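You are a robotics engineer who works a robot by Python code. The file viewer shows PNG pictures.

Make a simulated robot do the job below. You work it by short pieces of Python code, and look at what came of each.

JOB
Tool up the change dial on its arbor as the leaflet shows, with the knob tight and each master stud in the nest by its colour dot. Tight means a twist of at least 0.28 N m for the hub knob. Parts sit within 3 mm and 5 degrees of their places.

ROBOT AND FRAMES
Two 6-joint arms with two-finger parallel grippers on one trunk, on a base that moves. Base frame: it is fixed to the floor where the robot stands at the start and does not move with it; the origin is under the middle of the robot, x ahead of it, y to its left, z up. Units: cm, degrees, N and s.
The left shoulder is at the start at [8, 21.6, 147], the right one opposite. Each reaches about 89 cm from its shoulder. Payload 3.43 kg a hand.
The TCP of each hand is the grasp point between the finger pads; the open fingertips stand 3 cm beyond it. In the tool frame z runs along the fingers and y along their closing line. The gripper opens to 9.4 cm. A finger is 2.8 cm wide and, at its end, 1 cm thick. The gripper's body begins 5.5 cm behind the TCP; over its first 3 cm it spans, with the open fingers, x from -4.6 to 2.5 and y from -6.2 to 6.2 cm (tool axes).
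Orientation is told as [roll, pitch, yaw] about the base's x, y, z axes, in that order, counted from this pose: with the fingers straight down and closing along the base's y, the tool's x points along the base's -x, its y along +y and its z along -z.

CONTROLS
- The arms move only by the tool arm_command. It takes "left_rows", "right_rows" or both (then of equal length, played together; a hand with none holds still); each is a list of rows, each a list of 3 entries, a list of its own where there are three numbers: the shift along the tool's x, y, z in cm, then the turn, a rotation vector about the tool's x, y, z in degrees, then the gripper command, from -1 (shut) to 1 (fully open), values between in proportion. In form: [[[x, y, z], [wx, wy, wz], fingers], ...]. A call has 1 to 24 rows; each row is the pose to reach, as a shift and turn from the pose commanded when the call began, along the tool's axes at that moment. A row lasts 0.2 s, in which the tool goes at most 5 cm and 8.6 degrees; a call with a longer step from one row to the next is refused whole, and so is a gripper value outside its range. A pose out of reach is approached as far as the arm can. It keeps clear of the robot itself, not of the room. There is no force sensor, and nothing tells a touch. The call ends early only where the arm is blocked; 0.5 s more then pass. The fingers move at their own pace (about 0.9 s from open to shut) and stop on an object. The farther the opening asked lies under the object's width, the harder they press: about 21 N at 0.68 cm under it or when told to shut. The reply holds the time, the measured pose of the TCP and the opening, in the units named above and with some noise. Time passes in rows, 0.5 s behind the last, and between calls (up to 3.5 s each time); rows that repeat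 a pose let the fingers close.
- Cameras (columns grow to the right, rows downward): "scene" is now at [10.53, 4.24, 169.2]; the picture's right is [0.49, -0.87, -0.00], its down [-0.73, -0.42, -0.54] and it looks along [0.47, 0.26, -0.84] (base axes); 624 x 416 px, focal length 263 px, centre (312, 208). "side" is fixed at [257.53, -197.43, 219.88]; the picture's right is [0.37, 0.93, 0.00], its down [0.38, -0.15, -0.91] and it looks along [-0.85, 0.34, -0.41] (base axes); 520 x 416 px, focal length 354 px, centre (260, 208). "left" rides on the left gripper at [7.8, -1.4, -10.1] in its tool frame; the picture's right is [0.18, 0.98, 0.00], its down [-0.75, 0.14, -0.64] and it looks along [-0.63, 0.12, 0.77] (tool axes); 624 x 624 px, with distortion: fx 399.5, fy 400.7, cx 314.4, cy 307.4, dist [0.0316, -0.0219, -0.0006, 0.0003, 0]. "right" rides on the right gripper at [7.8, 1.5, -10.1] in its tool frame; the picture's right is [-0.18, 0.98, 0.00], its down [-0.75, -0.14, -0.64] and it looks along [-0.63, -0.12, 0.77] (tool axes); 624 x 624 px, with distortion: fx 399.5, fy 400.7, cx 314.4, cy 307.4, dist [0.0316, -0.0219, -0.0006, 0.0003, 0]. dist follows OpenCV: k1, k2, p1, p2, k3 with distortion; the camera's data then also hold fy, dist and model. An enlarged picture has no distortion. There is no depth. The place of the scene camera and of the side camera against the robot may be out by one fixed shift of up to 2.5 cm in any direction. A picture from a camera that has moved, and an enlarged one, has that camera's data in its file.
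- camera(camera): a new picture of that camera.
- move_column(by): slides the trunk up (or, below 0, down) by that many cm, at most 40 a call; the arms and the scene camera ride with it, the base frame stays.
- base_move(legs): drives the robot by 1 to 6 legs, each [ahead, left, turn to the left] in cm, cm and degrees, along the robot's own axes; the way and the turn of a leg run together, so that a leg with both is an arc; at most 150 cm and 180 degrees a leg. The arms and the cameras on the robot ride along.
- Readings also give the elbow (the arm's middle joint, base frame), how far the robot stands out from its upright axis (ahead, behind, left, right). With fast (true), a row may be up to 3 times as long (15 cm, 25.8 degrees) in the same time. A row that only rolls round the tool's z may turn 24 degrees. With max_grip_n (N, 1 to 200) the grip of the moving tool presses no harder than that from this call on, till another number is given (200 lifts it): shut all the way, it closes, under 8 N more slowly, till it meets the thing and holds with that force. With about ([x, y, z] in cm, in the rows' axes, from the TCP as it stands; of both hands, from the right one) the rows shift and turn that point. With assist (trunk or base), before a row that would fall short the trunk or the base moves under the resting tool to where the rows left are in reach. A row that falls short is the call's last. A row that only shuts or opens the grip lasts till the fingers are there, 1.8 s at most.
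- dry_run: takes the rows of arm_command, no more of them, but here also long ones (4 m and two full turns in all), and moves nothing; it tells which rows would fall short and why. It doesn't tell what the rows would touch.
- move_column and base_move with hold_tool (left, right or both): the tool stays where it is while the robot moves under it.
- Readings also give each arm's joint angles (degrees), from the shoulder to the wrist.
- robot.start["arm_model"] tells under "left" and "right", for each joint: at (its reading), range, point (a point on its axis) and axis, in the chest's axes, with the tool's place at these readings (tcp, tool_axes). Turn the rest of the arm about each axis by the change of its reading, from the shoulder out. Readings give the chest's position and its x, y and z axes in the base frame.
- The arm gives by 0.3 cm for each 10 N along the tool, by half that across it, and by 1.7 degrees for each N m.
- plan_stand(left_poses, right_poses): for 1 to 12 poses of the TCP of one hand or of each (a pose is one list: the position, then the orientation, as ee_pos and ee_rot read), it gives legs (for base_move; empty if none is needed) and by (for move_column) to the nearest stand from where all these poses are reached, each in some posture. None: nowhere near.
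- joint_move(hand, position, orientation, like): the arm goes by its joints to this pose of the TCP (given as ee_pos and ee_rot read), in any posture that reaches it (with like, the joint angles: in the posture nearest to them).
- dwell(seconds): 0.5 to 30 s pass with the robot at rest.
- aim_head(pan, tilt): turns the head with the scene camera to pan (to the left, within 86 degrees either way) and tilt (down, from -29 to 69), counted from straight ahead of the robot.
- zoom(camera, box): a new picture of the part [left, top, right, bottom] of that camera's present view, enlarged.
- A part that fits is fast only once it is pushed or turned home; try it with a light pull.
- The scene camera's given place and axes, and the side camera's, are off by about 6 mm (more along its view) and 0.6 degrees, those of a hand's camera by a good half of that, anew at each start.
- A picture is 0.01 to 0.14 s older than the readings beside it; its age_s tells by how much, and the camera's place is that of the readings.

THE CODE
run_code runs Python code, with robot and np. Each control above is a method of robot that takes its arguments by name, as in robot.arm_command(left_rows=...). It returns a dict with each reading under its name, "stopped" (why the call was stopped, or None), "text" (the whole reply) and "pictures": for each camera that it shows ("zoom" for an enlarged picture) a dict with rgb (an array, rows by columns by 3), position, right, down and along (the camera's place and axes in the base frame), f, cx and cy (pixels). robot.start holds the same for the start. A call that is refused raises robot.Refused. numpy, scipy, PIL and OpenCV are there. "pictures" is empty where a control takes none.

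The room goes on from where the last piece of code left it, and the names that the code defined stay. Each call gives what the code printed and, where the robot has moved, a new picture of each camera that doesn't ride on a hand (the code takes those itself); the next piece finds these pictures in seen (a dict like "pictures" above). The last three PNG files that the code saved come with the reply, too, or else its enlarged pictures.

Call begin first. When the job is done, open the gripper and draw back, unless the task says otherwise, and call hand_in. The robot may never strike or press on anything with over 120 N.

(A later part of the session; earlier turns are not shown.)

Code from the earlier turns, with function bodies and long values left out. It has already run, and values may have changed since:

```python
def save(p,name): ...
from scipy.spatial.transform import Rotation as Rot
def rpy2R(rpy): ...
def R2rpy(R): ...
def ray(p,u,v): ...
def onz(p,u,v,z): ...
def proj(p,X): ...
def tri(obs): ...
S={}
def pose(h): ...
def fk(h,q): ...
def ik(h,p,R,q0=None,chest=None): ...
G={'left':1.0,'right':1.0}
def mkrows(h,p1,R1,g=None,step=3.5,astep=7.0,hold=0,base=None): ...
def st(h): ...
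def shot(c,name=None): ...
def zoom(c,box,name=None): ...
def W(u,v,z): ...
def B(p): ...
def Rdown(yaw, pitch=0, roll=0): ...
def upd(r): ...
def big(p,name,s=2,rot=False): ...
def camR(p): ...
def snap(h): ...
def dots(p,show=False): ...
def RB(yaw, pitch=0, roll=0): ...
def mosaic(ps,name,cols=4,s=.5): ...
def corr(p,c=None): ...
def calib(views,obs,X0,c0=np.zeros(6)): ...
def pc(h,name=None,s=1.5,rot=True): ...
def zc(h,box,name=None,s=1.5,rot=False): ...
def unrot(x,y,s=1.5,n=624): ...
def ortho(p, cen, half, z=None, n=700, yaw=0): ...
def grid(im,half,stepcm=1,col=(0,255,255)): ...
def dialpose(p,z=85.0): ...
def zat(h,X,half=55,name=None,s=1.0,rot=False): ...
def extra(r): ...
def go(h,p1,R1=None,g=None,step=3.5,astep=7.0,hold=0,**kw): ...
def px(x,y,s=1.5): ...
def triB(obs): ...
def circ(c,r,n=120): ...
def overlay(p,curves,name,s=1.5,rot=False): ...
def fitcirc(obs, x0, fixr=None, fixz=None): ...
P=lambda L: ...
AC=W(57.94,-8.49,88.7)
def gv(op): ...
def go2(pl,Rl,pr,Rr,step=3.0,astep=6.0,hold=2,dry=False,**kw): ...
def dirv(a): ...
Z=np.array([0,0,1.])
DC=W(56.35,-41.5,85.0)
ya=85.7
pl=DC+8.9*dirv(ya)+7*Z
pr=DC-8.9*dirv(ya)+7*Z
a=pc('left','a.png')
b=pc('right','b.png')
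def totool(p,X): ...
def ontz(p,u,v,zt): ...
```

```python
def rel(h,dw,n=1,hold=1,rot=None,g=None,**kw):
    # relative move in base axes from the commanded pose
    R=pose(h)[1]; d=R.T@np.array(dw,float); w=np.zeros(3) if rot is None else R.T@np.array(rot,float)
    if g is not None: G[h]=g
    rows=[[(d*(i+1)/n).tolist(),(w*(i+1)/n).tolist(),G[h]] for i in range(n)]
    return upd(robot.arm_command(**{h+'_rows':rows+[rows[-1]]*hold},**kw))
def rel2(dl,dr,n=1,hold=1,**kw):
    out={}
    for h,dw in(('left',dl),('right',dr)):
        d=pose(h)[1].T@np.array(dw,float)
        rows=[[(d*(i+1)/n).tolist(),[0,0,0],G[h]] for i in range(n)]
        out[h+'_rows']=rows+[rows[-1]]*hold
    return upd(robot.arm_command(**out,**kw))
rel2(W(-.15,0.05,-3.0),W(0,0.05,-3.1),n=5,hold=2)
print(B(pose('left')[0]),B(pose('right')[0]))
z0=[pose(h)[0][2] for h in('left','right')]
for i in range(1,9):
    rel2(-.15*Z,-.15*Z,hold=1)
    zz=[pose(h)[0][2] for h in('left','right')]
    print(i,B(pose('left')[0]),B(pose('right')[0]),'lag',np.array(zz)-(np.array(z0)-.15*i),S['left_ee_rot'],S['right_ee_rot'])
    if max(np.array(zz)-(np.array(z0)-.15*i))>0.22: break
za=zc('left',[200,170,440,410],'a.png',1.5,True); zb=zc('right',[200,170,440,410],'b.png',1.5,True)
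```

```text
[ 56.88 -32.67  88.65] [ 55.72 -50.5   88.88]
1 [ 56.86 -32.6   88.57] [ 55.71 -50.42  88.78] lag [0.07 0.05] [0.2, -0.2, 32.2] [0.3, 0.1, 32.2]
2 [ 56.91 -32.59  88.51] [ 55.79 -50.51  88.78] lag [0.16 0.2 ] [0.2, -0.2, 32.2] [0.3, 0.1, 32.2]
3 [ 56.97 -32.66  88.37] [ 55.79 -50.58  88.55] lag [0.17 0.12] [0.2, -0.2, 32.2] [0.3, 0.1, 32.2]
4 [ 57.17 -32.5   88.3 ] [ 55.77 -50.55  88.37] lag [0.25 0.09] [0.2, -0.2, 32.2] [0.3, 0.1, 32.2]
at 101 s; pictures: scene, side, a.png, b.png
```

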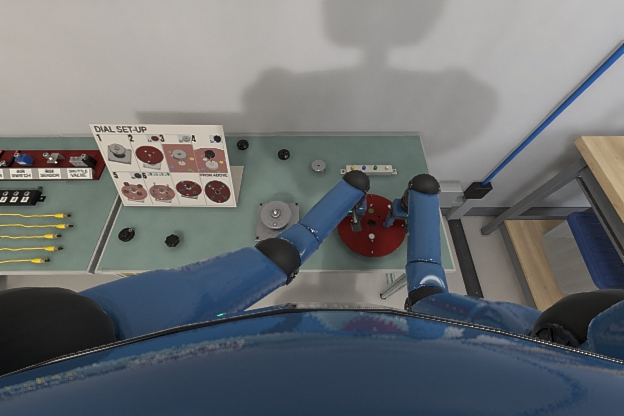

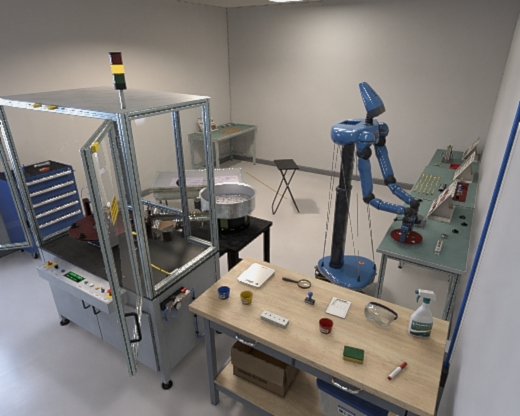

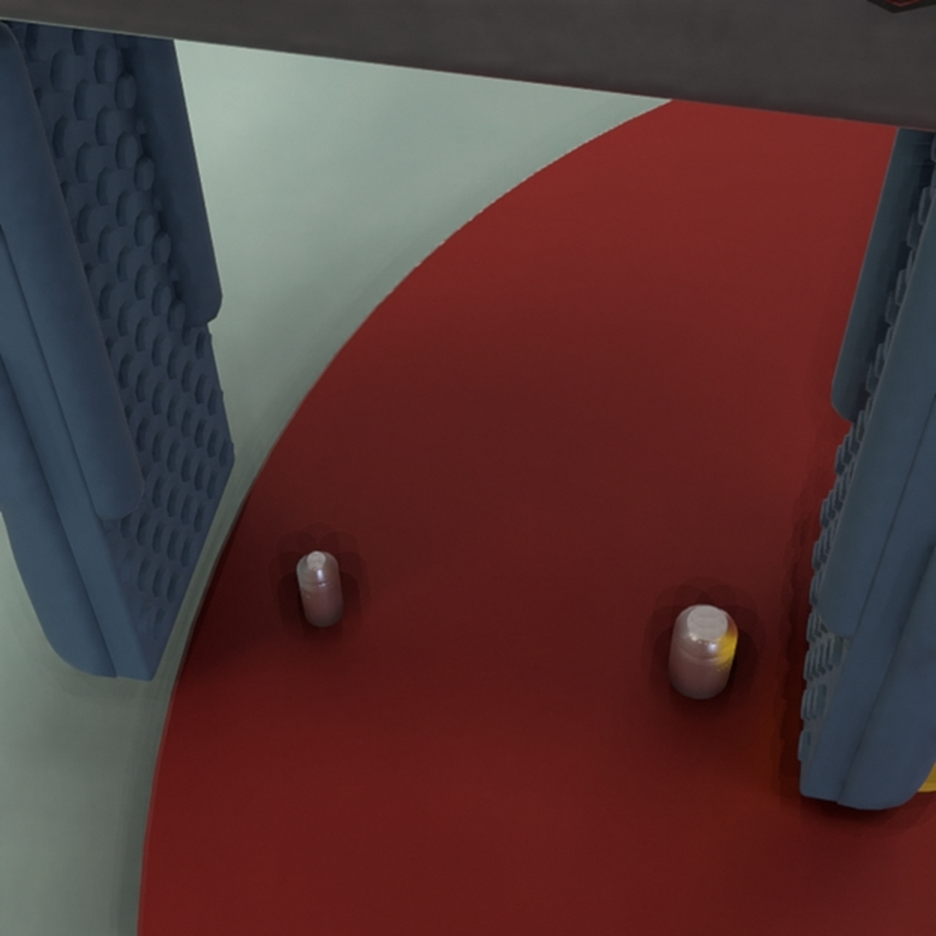

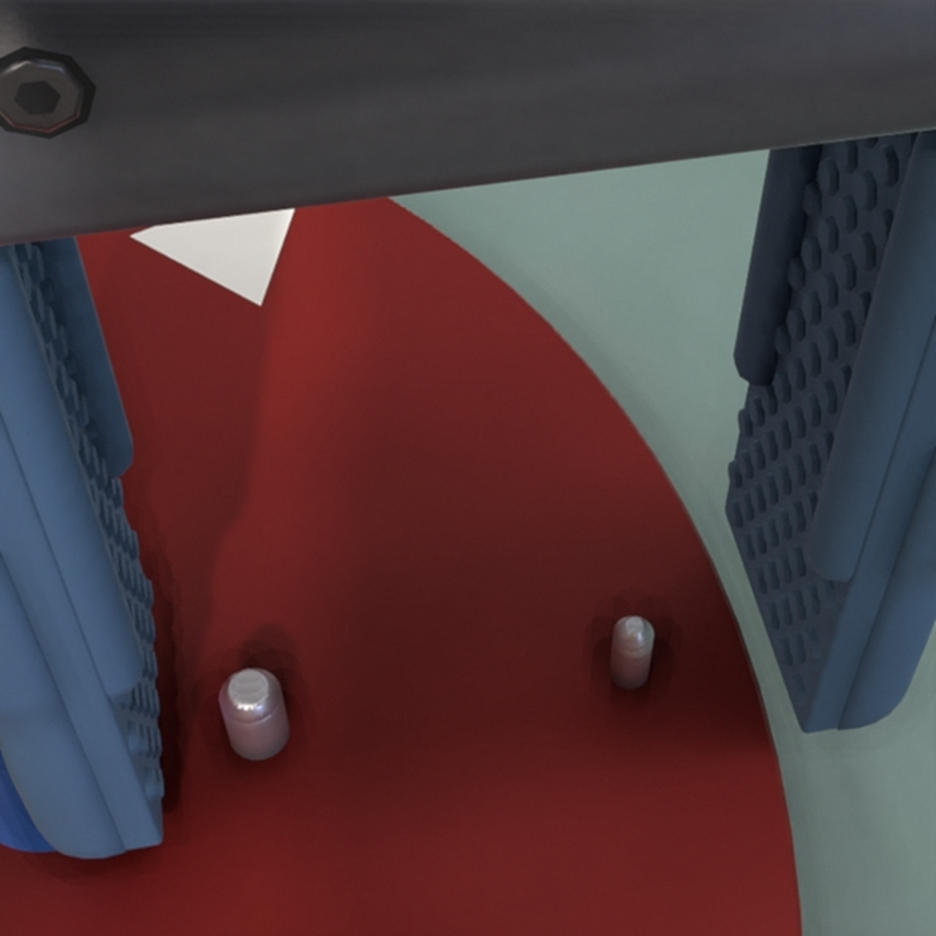

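```python
for i in range(5,10):
    rel2(-.15*Z,-.15*Z,hold=2)
    zz=[pose(h)[0][2] for h in('left','right')]
    print(i,B(pose('left')[0]),B(pose('right')[0]),'lag',np.array(zz)-(np.array(z0)-.15*i),S['left_ee_rot'],S['right_ee_rot'])
    if min(np.array(zz)-(np.array(z0)-.15*i))>0.3: break
za=zc('left',[200,170,440,410],'a.png',1.5,True); zb=zc('right',[200,170,440,410],'b.png',1.5,True)
```

```text
5 [ 57.02 -32.55  88.15] [ 55.69 -50.38  88.21] lag [0.25 0.08] [0.2, -0.2, 32.2] [0.3, 0.1, 32.2]
6 [ 57.24 -32.7   88.1 ] [ 55.89 -50.56  88.23] lag [0.35 0.25] [0.0, 0.3, 32.2] [0.3, 0.1, 32.2]
7 [ 57.24 -32.71  88.09] [ 55.69 -50.54  87.93] lag [0.49 0.1 ] [0.0, 0.0, 32.2] [0.2, 0.0, 32.2]
8 [ 57.24 -32.71  88.09] [ 55.69 -50.54  87.92] lag [0.64 0.24] [0.0, 0.0, 32.2] [0.2, 0.0, 32.3]
9 [ 57.24 -32.71  88.09] [ 55.68 -50.52  87.92] lag [0.79 0.39] [0.0, 0.0, 32.2] [-0.1, -0.2, 32.1]
at 105 s; pictures: scene, side, a.png, b.png
```

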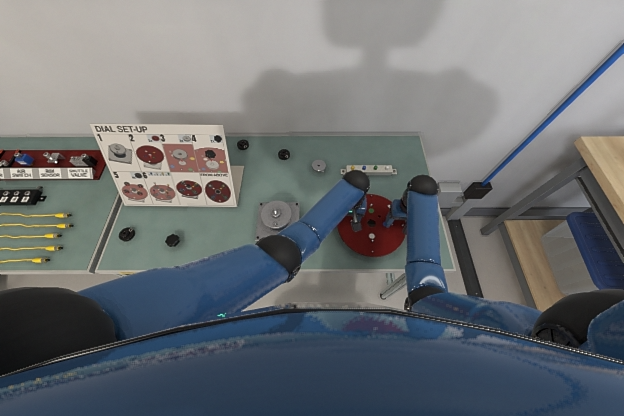

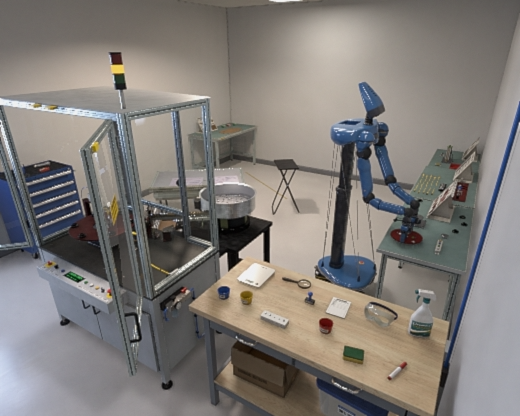

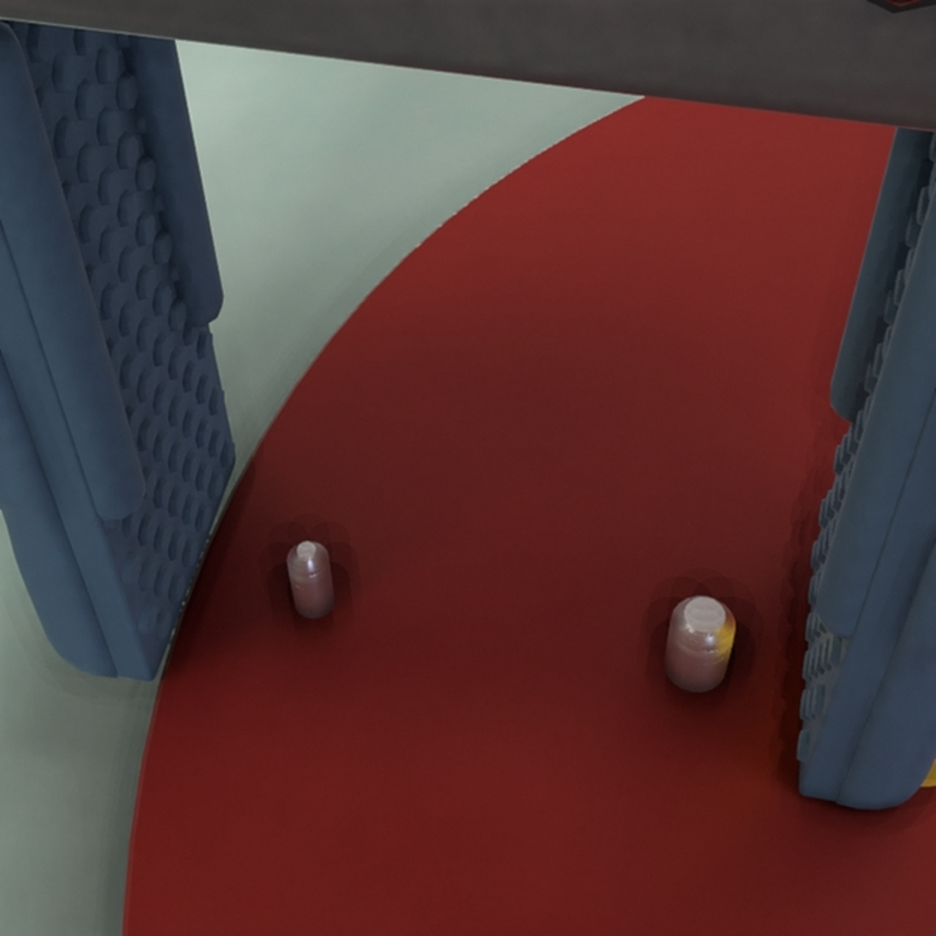

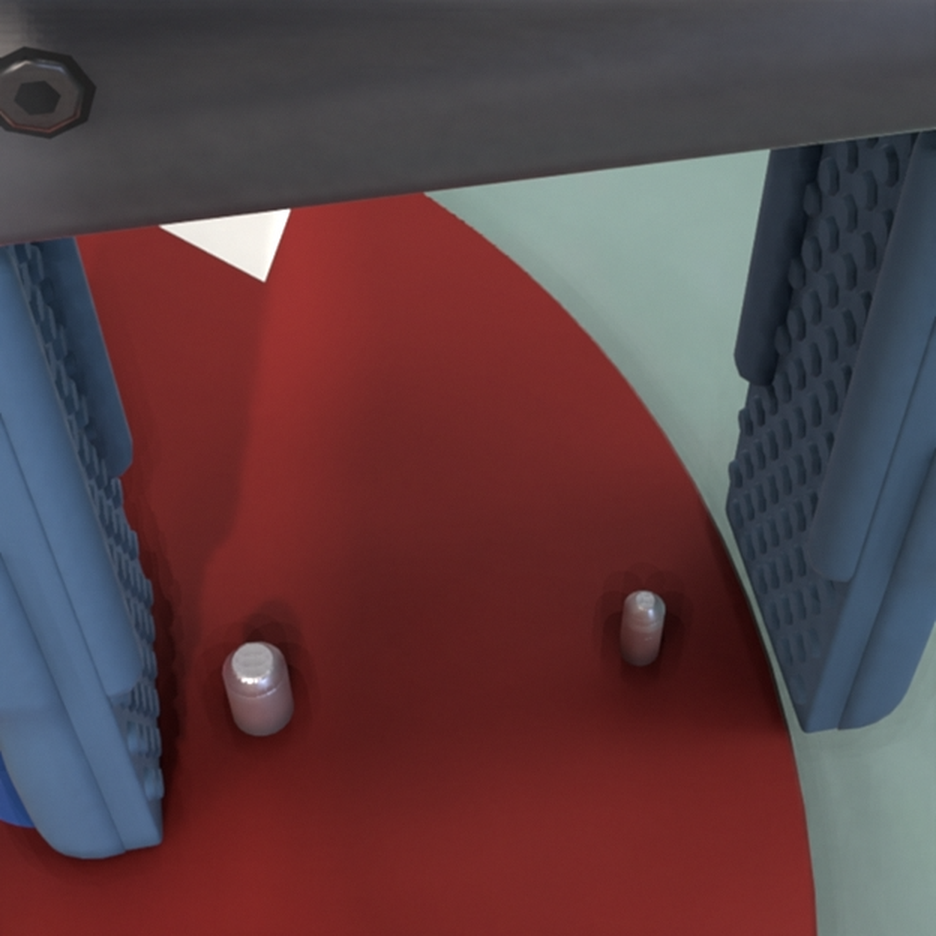

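```python
def both(): print('L',B(pose('left')[0]),S['left_ee_rot'],S['left_opening'],'| R',B(pose('right')[0]),S['right_ee_rot'],S['right_opening'])
rel2(.72*Z,.40*Z,hold=2); both()
G['left']=G['right']=gv(4.9); rel2(0*Z,0*Z,hold=3); both()
G['left']=G['right']=-1; rel2(0*Z,0*Z,hold=6); both()
za=zc('left',[200,170,440,410],'a.png',1.5,True); zb=zc('right',[200,170,440,410],'b.png',1.5,True)
```

```text
L [ 57.11 -32.73  88.23] [0.1, 0.3, 32.2] 5.99 | R [ 55.47 -50.46  87.93] [0.3, 0.2, 32.2] 5.96
L [ 57.14 -32.72  88.2 ] [0.1, 0.3, 32.2] 4.88 | R [ 55.5  -50.46  87.97] [0.3, 0.2, 32.2] 4.91
L [ 56.95 -32.71  88.09] [-0.3, 0.2, 32.2] 4.29 | R [ 55.75 -50.22  88.02] [0.5, 0.1, 32.3] 4.26
at 109 s; pictures: scene, side, a.png, b.png
```

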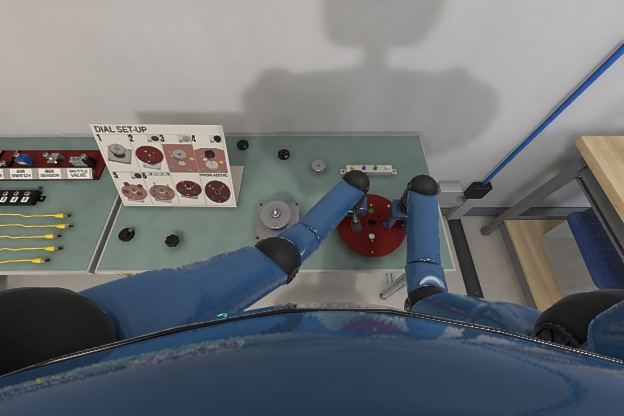

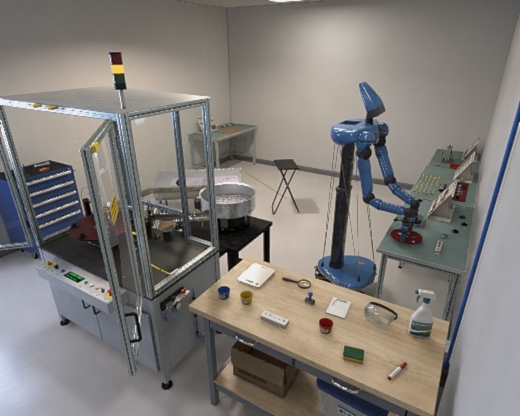

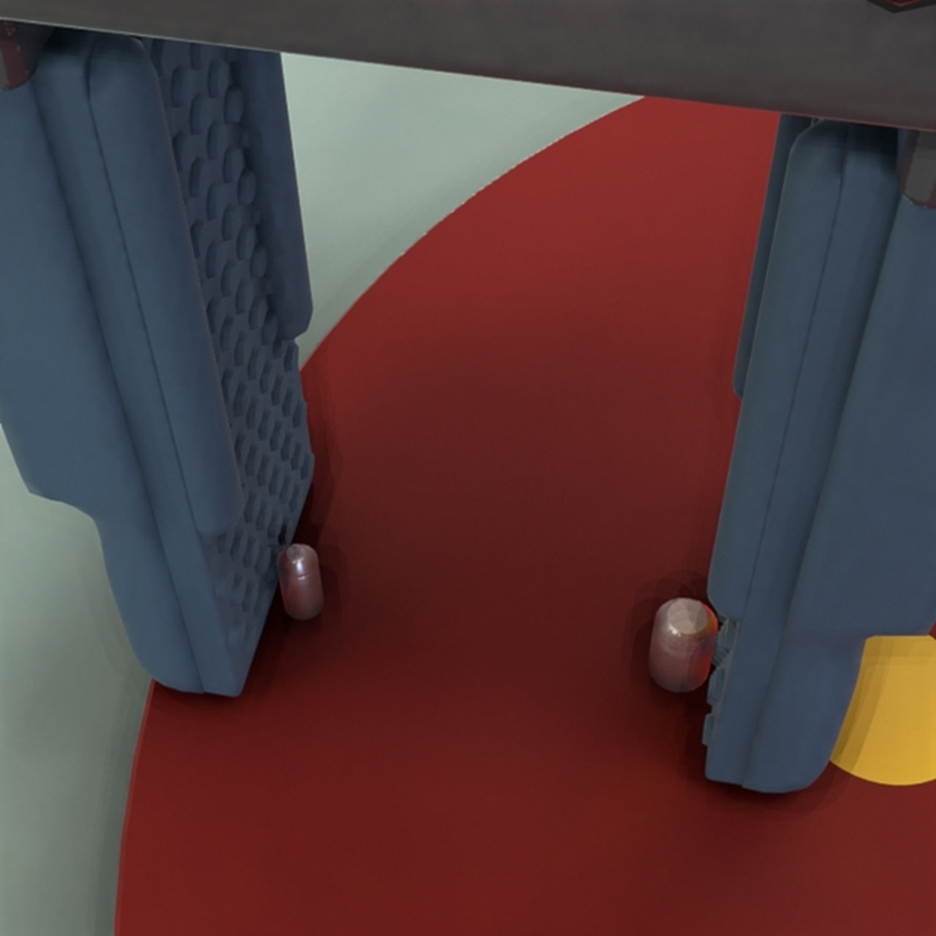

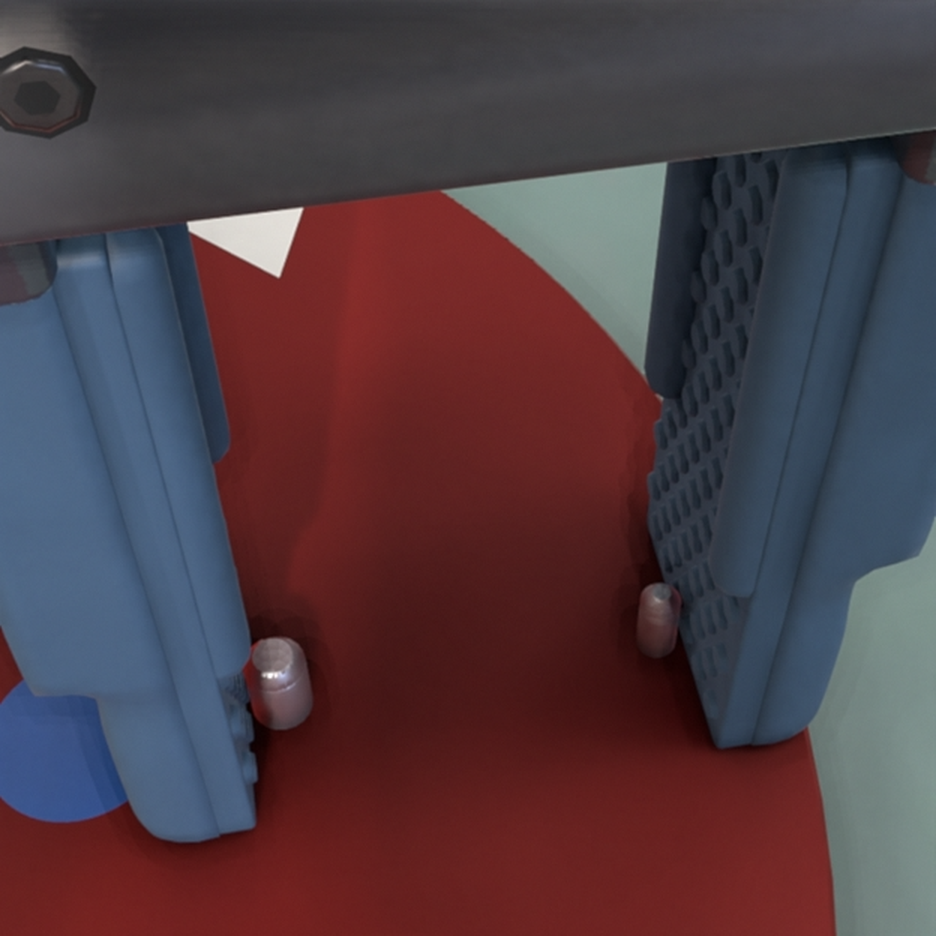

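```python
za0,zb0=za,zb
rel2(1.1*Z,1.1*Z,n=6,hold=2); both()
za=zc('left',[200,170,440,410]); zb=zc('right',[200,170,440,410])
upd(robot.dwell(seconds=5)); both()
za2=zc('left',[200,170,440,410]); zb2=zc('right',[200,170,440,410])
mosaic([za0,za,za2,zb0,zb,zb2],'a.png',3,.8)
def sidez(X,half=30,name=None,s=2):
    p=shot('side'); uv=proj(p,X)[0]
    z=zoom('side',[uv[0]-half,uv[1]-half*.8,uv[0]+half,uv[1]+half*.8])
    if name: big(z,name,s)
    return z
sidez(DC,30,'b.png');
```

```text
L [ 57.15 -32.81  88.99] [-0.4, 0.2, 32.0] 4.29 | R [ 55.79 -50.3   88.66] [0.6, 0.2, 32.2] 4.26
L [ 57.14 -32.81  88.98] [-0.4, 0.2, 32.0] 4.29 | R [ 55.78 -50.29  88.65] [0.6, 0.2, 32.2] 4.26
at 116 s; pictures: scene, side, a.png, b.png
```

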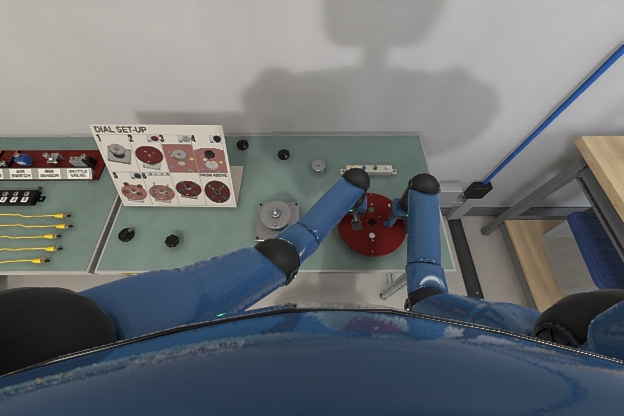

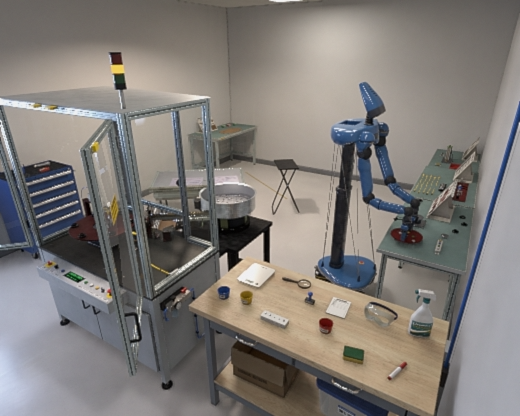

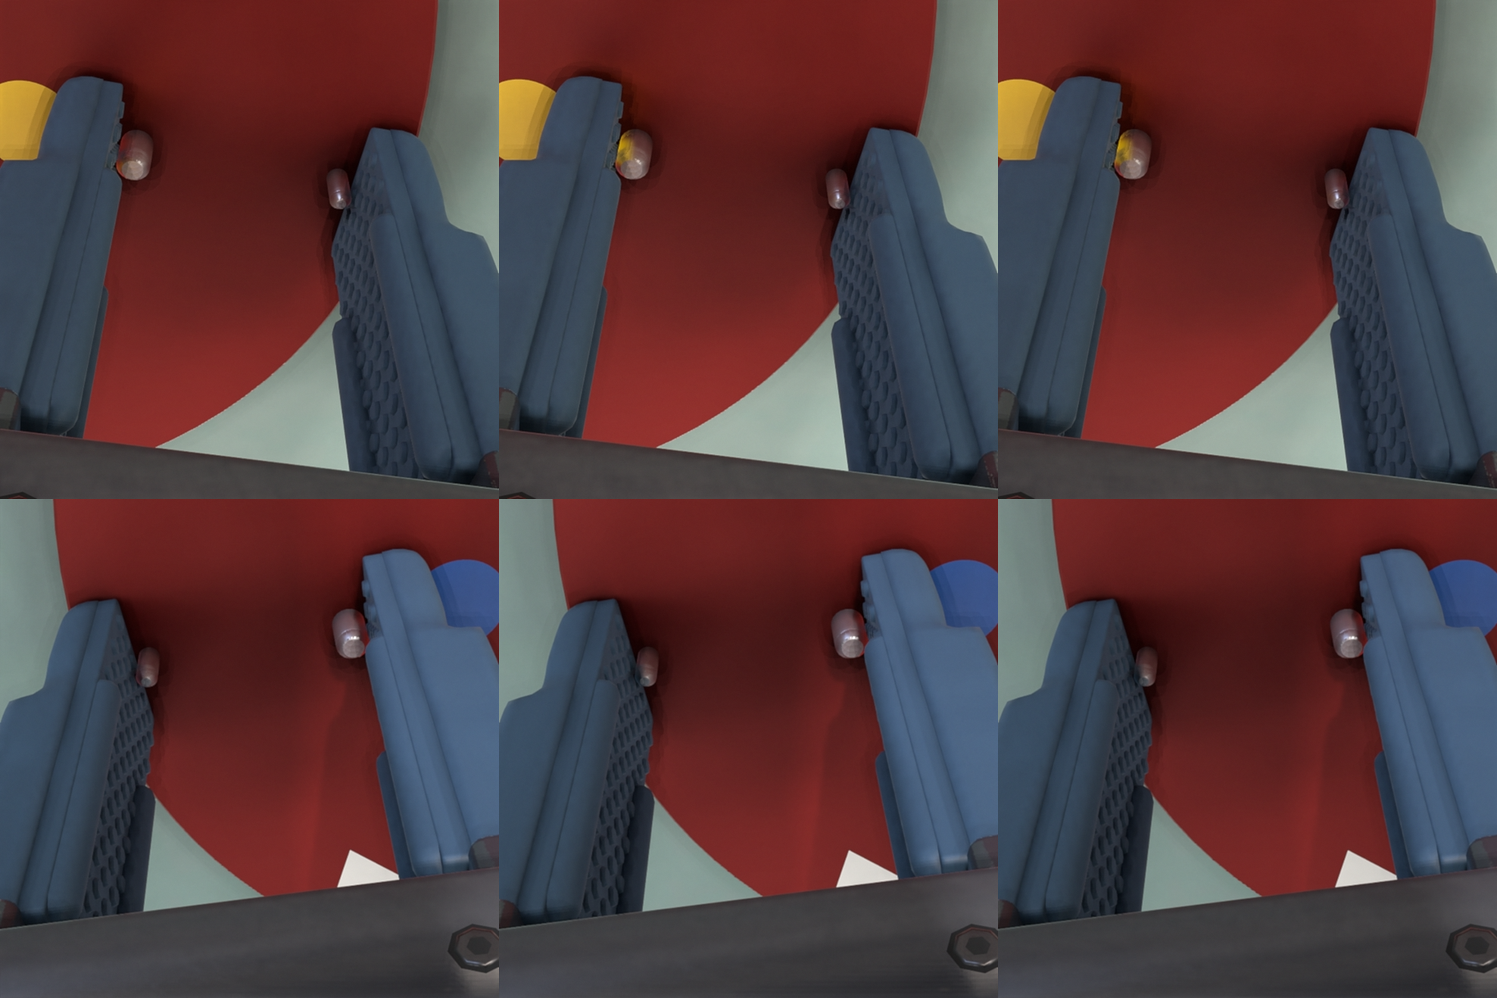

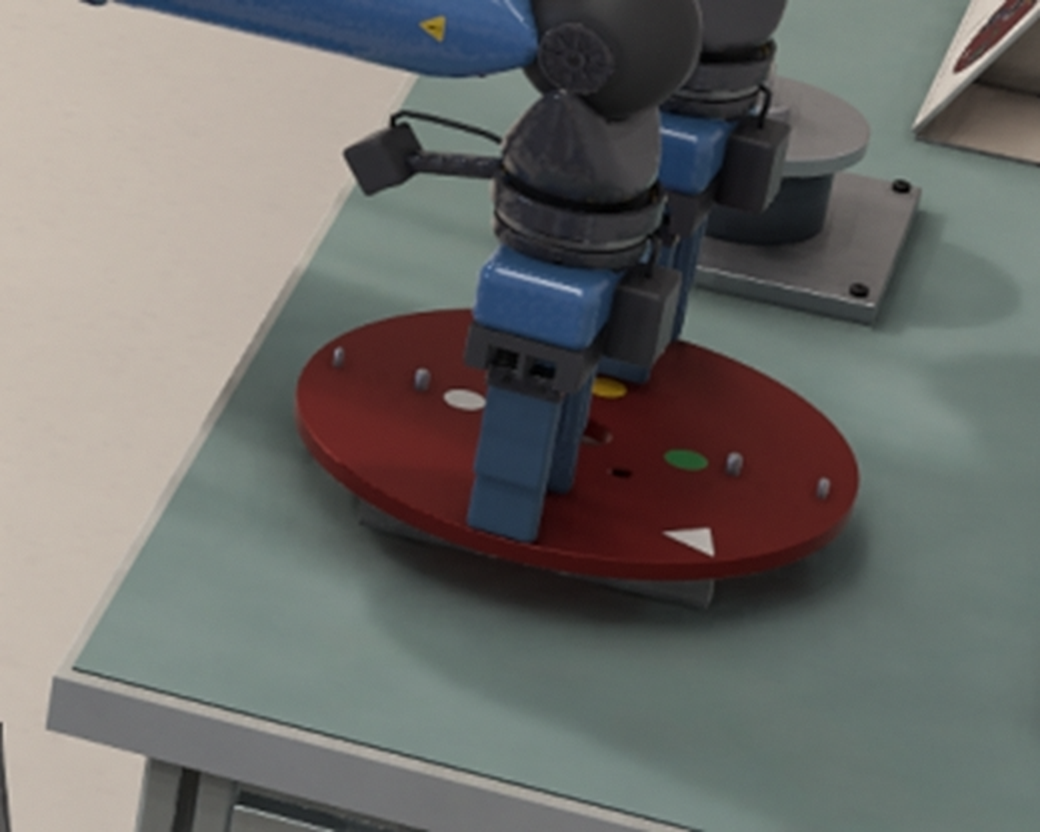

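```python
def rigid(t,ang,n=20,hold=2,c=None,dry=False,dzl=0,dzr=0):
    if c is None: c=(pose('left')[0]+pose('right')[0])/2
    out={}
    for h,dz in(('left',dzl),('right',dzr)):
        p0,R=pose(h); rows=[]
        for i in range(1,n+1):
            x=i/n; s=0.5*x+0.5*(1-np.cos(np.pi*x))/2 if n>4 else x
            p=c+(np.array(t)+dz*Z)*s+Rot.from_euler('z',ang*s,degrees=True).apply(p0-c)
            rows.append([(R.T@(p-p0)).tolist(),(R.T@Z*ang*s).tolist(),G[h]])
        out[h+'_rows']=rows+[rows[-1]]*hold
    if dry:
        t_=robot.dry_run(**out)['text']; print(t_); return 'every row is in reach' in t_
    r=upd(robot.arm_command(**out))
    if 'short' in r['text']: print(extra(r))
    both(); return r
if rigid(0*Z,-45,n=22,dry=True):
    rigid(0*Z,-45,n=22,dzr=.15)
za=zc('left',[200,170,440,410]); zb=zc('right',[200,170,440,410])
mosaic([za0,za,zb0,zb],'a.png',2,.8)
sidez(DC,30,'b.png');
```

```text
left hand would fall short: row 18, 19, 20, 21, 22, 23, 24 (row 18: the arm is stretched; short by 0.3 cm and 2.0 degrees; the last pose is in reach with the trunk moved by -15.0 cm; with assist the robot looks for a place from which the rows are in reach)
at 116 s; pictures: scene, side, a.png, b.png
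```

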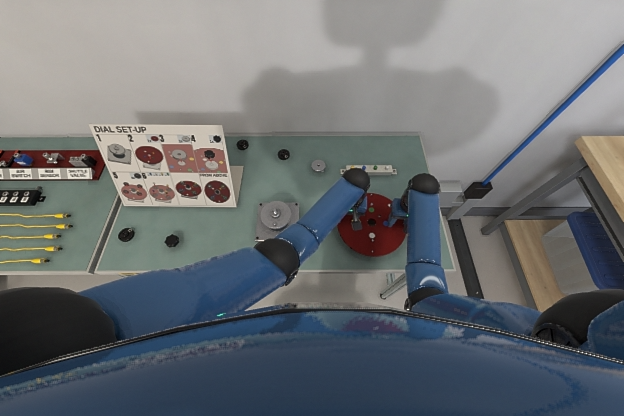

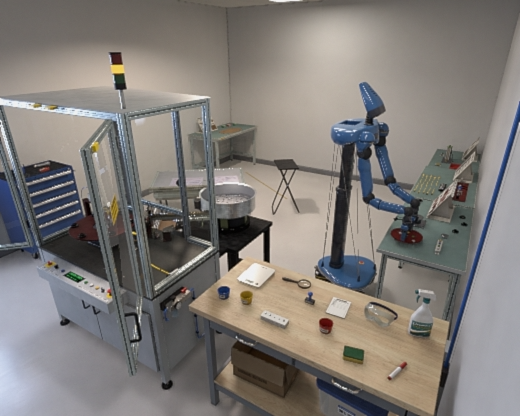

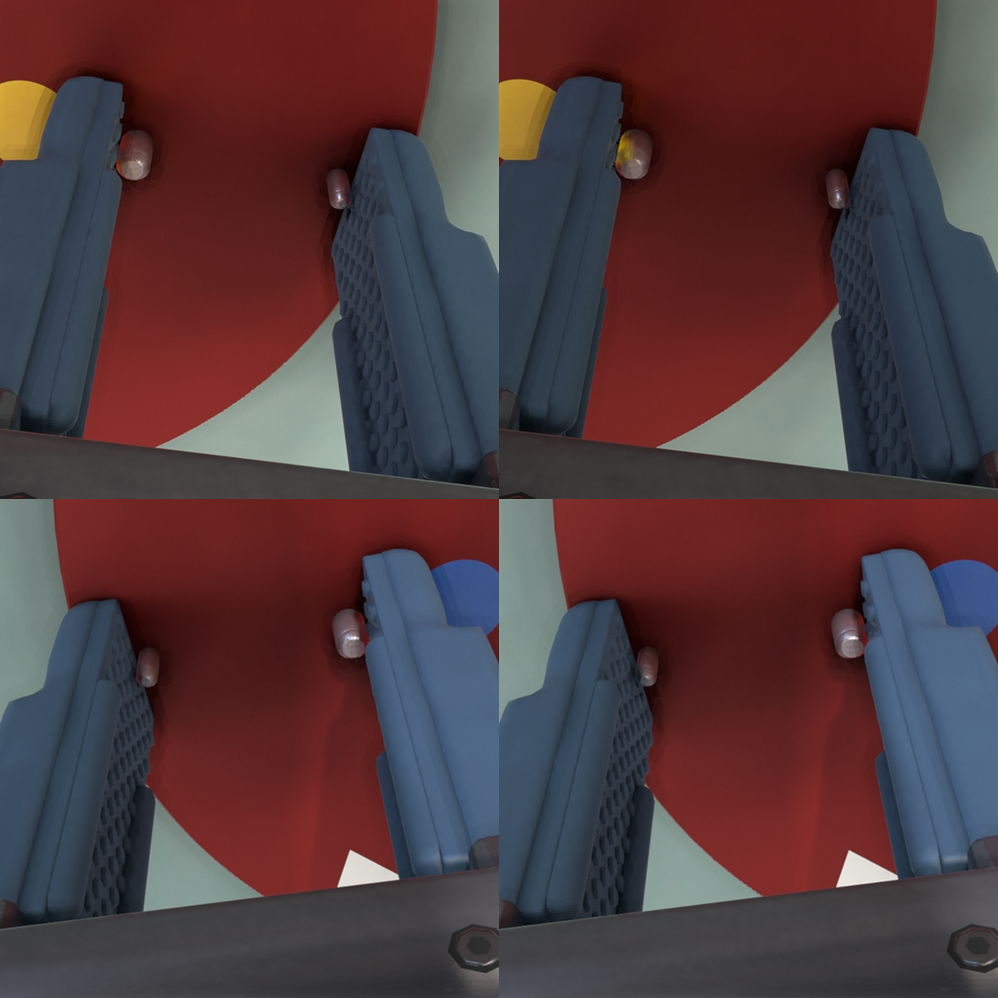

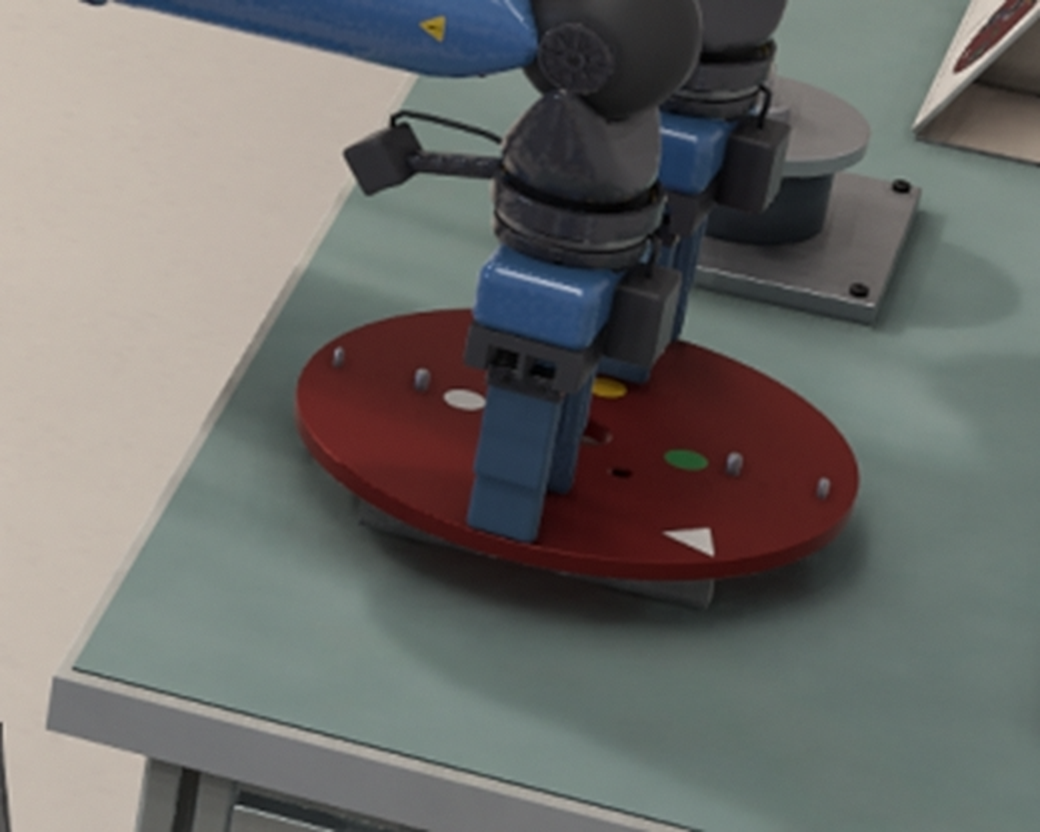

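```python
def chest(dz=0,du=0,dv=0): return (np.array(S['chest position'])+W(du,dv,dz),np.array(S['chest axes']).T)
for dz in (0,-2,-4):
    print('dz',dz)
    for nm,c,a,z in [('s1end',DC,40.7,89),('s1end-',DC+W(-2,1,0),40.7,88),('s2',DC+W(-2,1,0),130.7,88),('s2up',DC+W(-2,1,0),130.7,96.3),('mid',W(57,-25,0),90,96.3),('fin',AC,45.7,96.3),('fin',AC,45.7,92.7)]:
        o=[]
        for h,sg in(('left',1),('right',-1)):
            p=c+sg*8.9*dirv(a); p[2]=z
            q,ok=ik(h,p,RB(a-90),chest=chest(dz)); o+=[np.round(q[[0,1,3,5,6]]),ok]
        print('  ',nm,*o)
```

```text
dz 0
   s1end [-37.  51.  12. -62. -13.] False [  6.  -3.  98. -95.  43.] True
   s1end- [-37.  46.  21. -67. -12.] True [  5.  -7. 100. -93.  45.] True
   s2 [-46.  18.  69. -87.  86.] True [  5.  14.  75. -89. -45.] True
   s2up [ -46.   18.   85. -103.   86.] True [   5.   14.   90. -104.  -45.] True
   mid [ -21.   13.   91. -104.   21.] True [ -14.   11.   95. -105.   14.] True
   fin [  -2.   21.   81. -101.  -43.] True [ -39.   17.   86. -103.   84.] True
   fin [ -2.  20.  74. -95. -43.] True [-39.  16.  80. -97.  84.] True
dz -2
   s1end [-37.  53.  12. -65. -13.] True [  6.  -3. 102. -98.  43.] True
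   s1end- [-37.  41.  35. -76. -12.] True [  5.  -7. 103. -97.  45.] True
   s2 [-46.  18.  74. -91.  86.] True [  5.  14.  79. -93. -45.] True
   s2up [ -46.   18.   88. -106.   86.] True [   5.   14.   93. -108.  -45.] True
   mid [ -21.   14.   94. -108.   21.] True [ -14.   11.   98. -109.   14.] True
   fin [  -2.   21.   84. -105.  -43.] True [ -39.   17.   89. -106.   84.] True
   fin [ -2.  20.  78. -98. -43.] True [ -39.   17.   84. -100.   84.] True
dz -4
   s1end [-37.  45.  32. -77. -13.] True [   6.   -3.  105. -102.   43.] True
   s1end- [-37.  39.  43. -81. -12.] True [   5.   -7.  107. -100.   45.] True
   s2 [-46.  17.  78. -95.  86.] True [  5.  14.  83. -97. -45.] True
   s2up [ -46.   19.   91. -109.   86.] True [   5.   15.   96. -111.  -45.] True
   mid [ -21.   15.   97. -111.   21.] True [ -14.   12.  100. -112.   14.] True
   fin [  -2.   21.   87. -108.  -43.] True [ -39.   18.   92. -110.   84.] True
   fin [  -2.   21.   81. -102.  -43.] True [ -39.   17.   87. -104.   84.] True
at 116 s; pictures: none, as the robot has not moved
```

```python
r=upd(robot.move_column(by=-3,hold_tool='both')); print(extra(r)); both()
if rigid(W(-.7,0.3,0),-44,n=22,dry=True):
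    rigid(W(-.7,0.3,0),-44,n=22,dzr=.15)
za=zc('left',[200,170,440,410]); zb=zc('right',[200,170,440,410])
mosaic([za0,za,zb0,zb],'a.png',2,.8)
sidez(DC,30,'b.png');
```

```text
L [ 57.1  -32.83  88.98] [-0.6, 0.4, 32.0] 4.29 | R [ 55.72 -50.31  88.67] [0.5, 0.2, 32.0] 4.26
every row is in reach
L [ 62.08 -35.19  88.97] [-0.4, 0.7, -11.9] 4.29 | R [ 49.13 -47.21  88.82] [0.6, 0.3, -11.9] 4.25
at 122 s; pictures: scene, side, a.png, b.png
```

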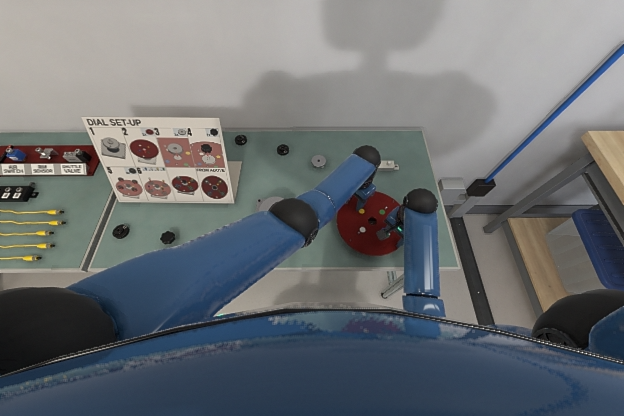

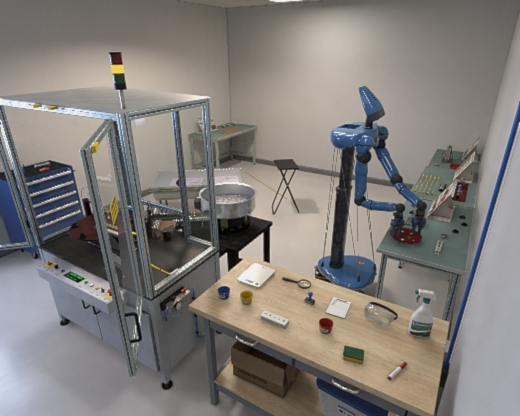

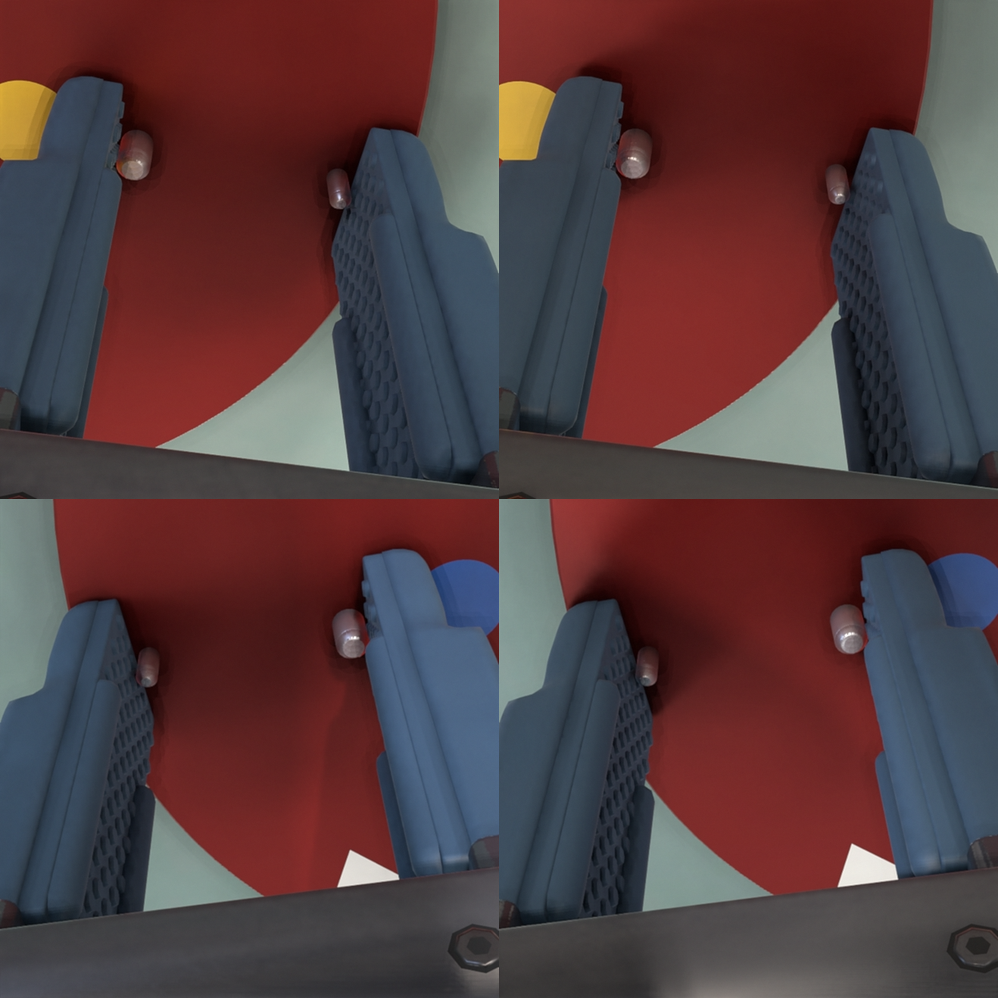

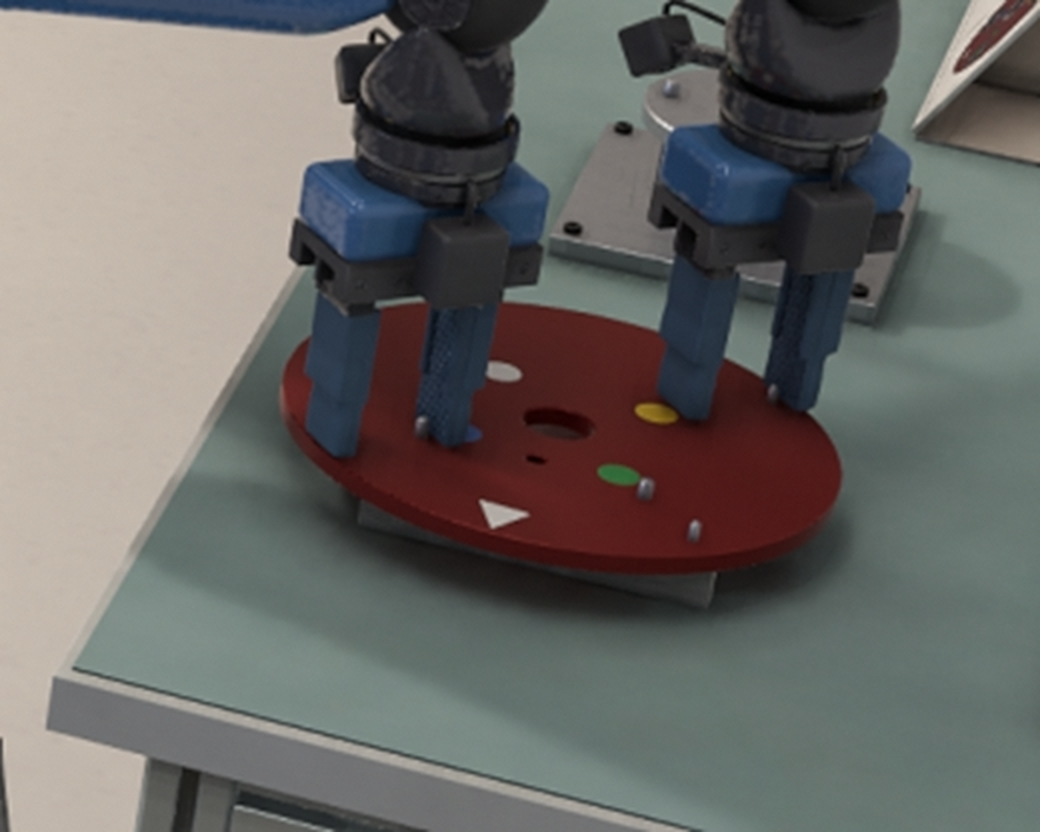

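```python
rel2(-1.15*Z,-1.15*Z,n=6,hold=2); both()
G['left']=G['right']=gv(6.0); rel2(0*Z,0*Z,hold=5); both()
rel2(5*Z,5*Z,n=5,hold=2); both()
a=pc('left','a.png'); b=pc('right','b.png')
print(dialpose(a),dialpose(b))
```

```text
L [ 62.17 -35.32  88.14] [-0.4, 0.6, -12.1] 4.29 | R [ 49.16 -47.15  88.17] [0.8, -0.3, -11.9] 4.26
L [ 62.33 -35.17  88.  ] [-0.1, 0.4, -12.0] 5.98 | R [ 49.   -47.12  88.  ] [0.5, 0.0, -11.9] 6.0
L [ 62.33 -35.28  93.12] [-0.1, 0.4, -12.0] 5.98 | R [ 49.18 -47.31  93.05] [0.6, 0.0, -11.9] 6.0
{'yellow': array([ 59.17, -37.87,  85.  ]), 'green': array([ 58.88, -44.81,  85.  ])} {'blue': array([ 52.  , -44.56,  85.  ]), 'green': array([ 58.92, -44.86,  85.  ]), 'tri': array([ 55.14, -51.37,  85.  ])}
at 127 s; pictures: scene, side, a.png, b.png
```

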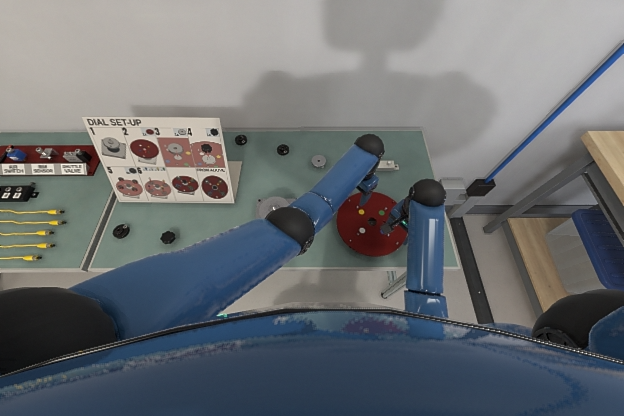

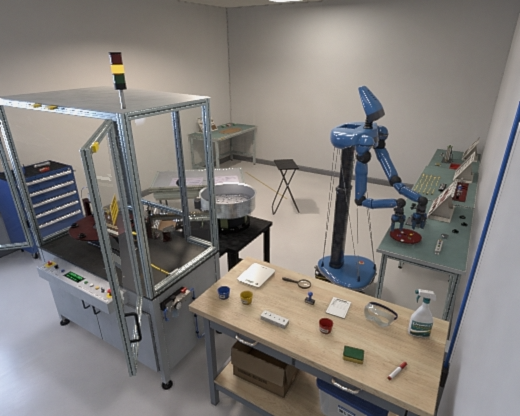

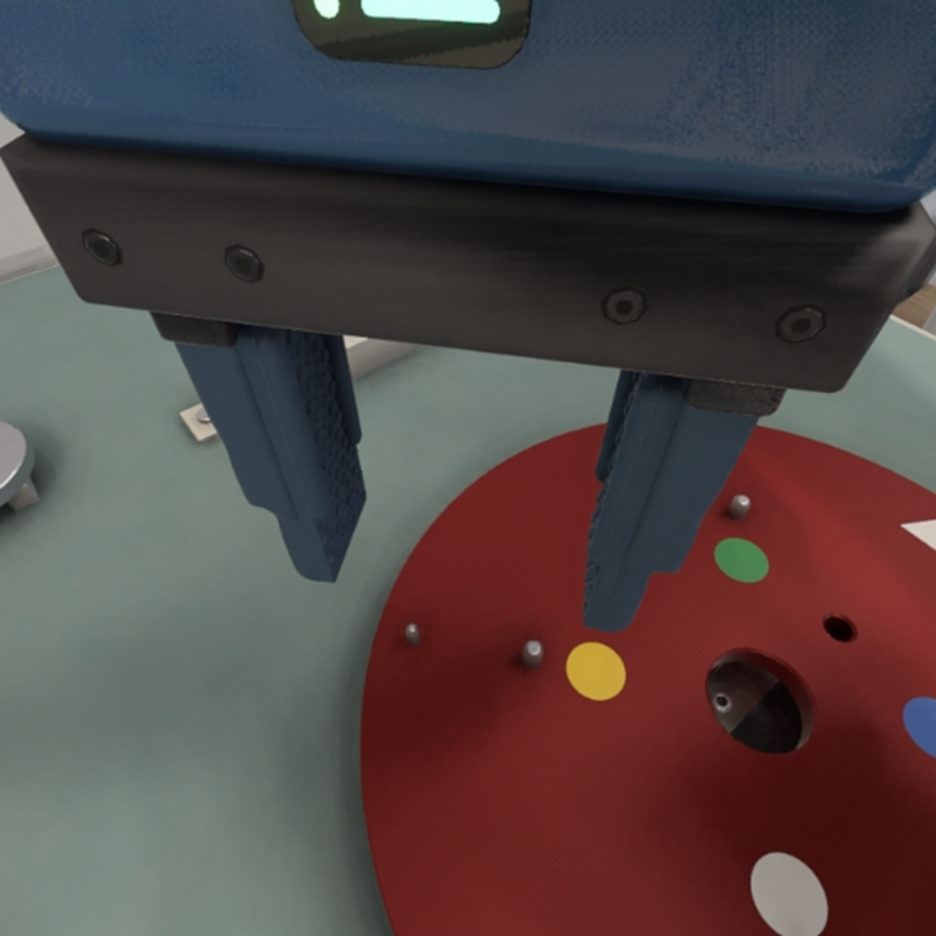

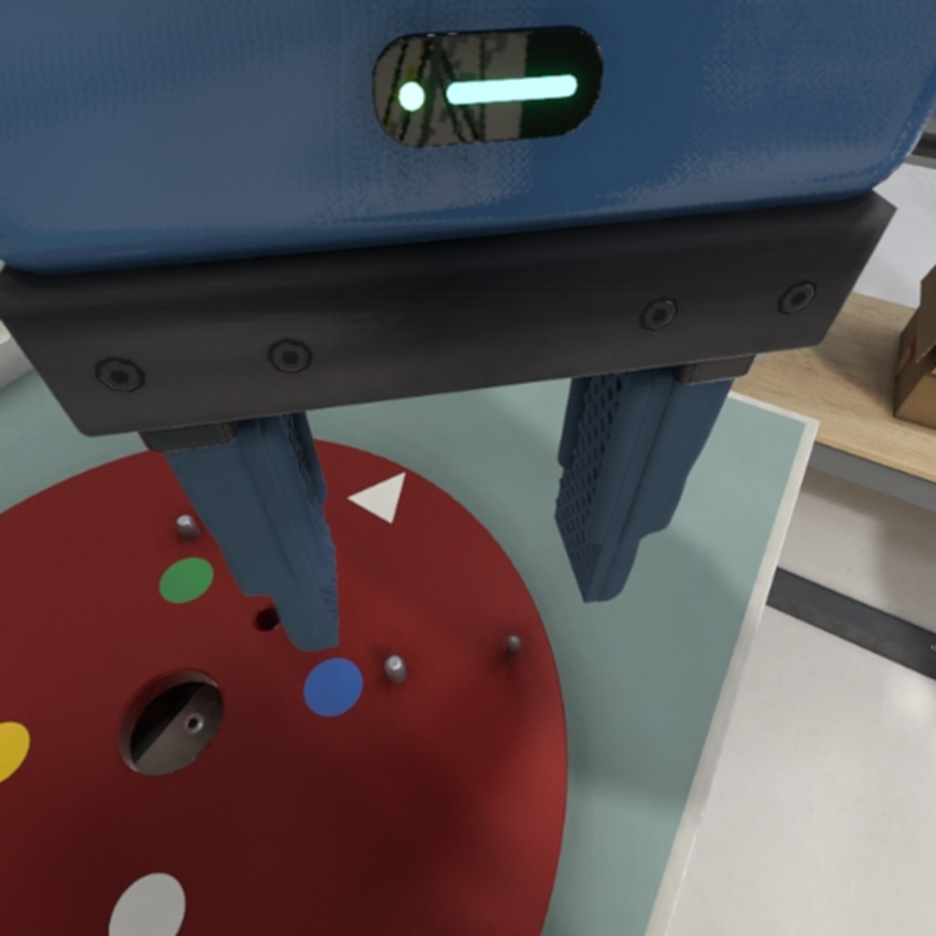

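```python
DC=W(55.58,-41.22,85.0); wa=132.7
if rigid(0*Z,90.7,n=18,dry=True):
    rigid(0*Z,90.7,n=18)
    pl=DC+8.9*dirv(wa)+5*Z; pr=DC-8.9*dirv(wa)+5*Z
    go2(pl,RB(wa-90),pr,RB(wa-90),step=1.0); both()
a=pc('left','a.png'); b=pc('right','b.png')
print(dialpose(a),dialpose(b))
```

```text
every row is in reach
L [ 49.66 -34.76  93.27] [0.2, 0.5, 78.7] 5.98 | R [ 61.82 -47.78  92.75] [0.2, 0.1, 78.8] 6.0
left err [ 0.25 -0.07 -0.05]; right err [-0.07  0.04  0.11]; left joints allow a turn about the tool's z of: [260.0, -80.0] | right joints allow a turn about the tool's z of: [220.0, -120.0]
L [ 49.79 -34.75  89.95] [0.0, 0.0, 79.3] 5.98 | R [ 61.55 -47.72  90.11] [0.2, 0.2, 79.2] 6.0
{'blue': array([ 52.02, -44.59,  85.  ]), 'yellow': array([ 59.29, -37.86,  85.  ])} {'blue': array([ 52.17, -44.29,  85.  ])}
at 133 s; pictures: scene, side, a.png, b.png
```

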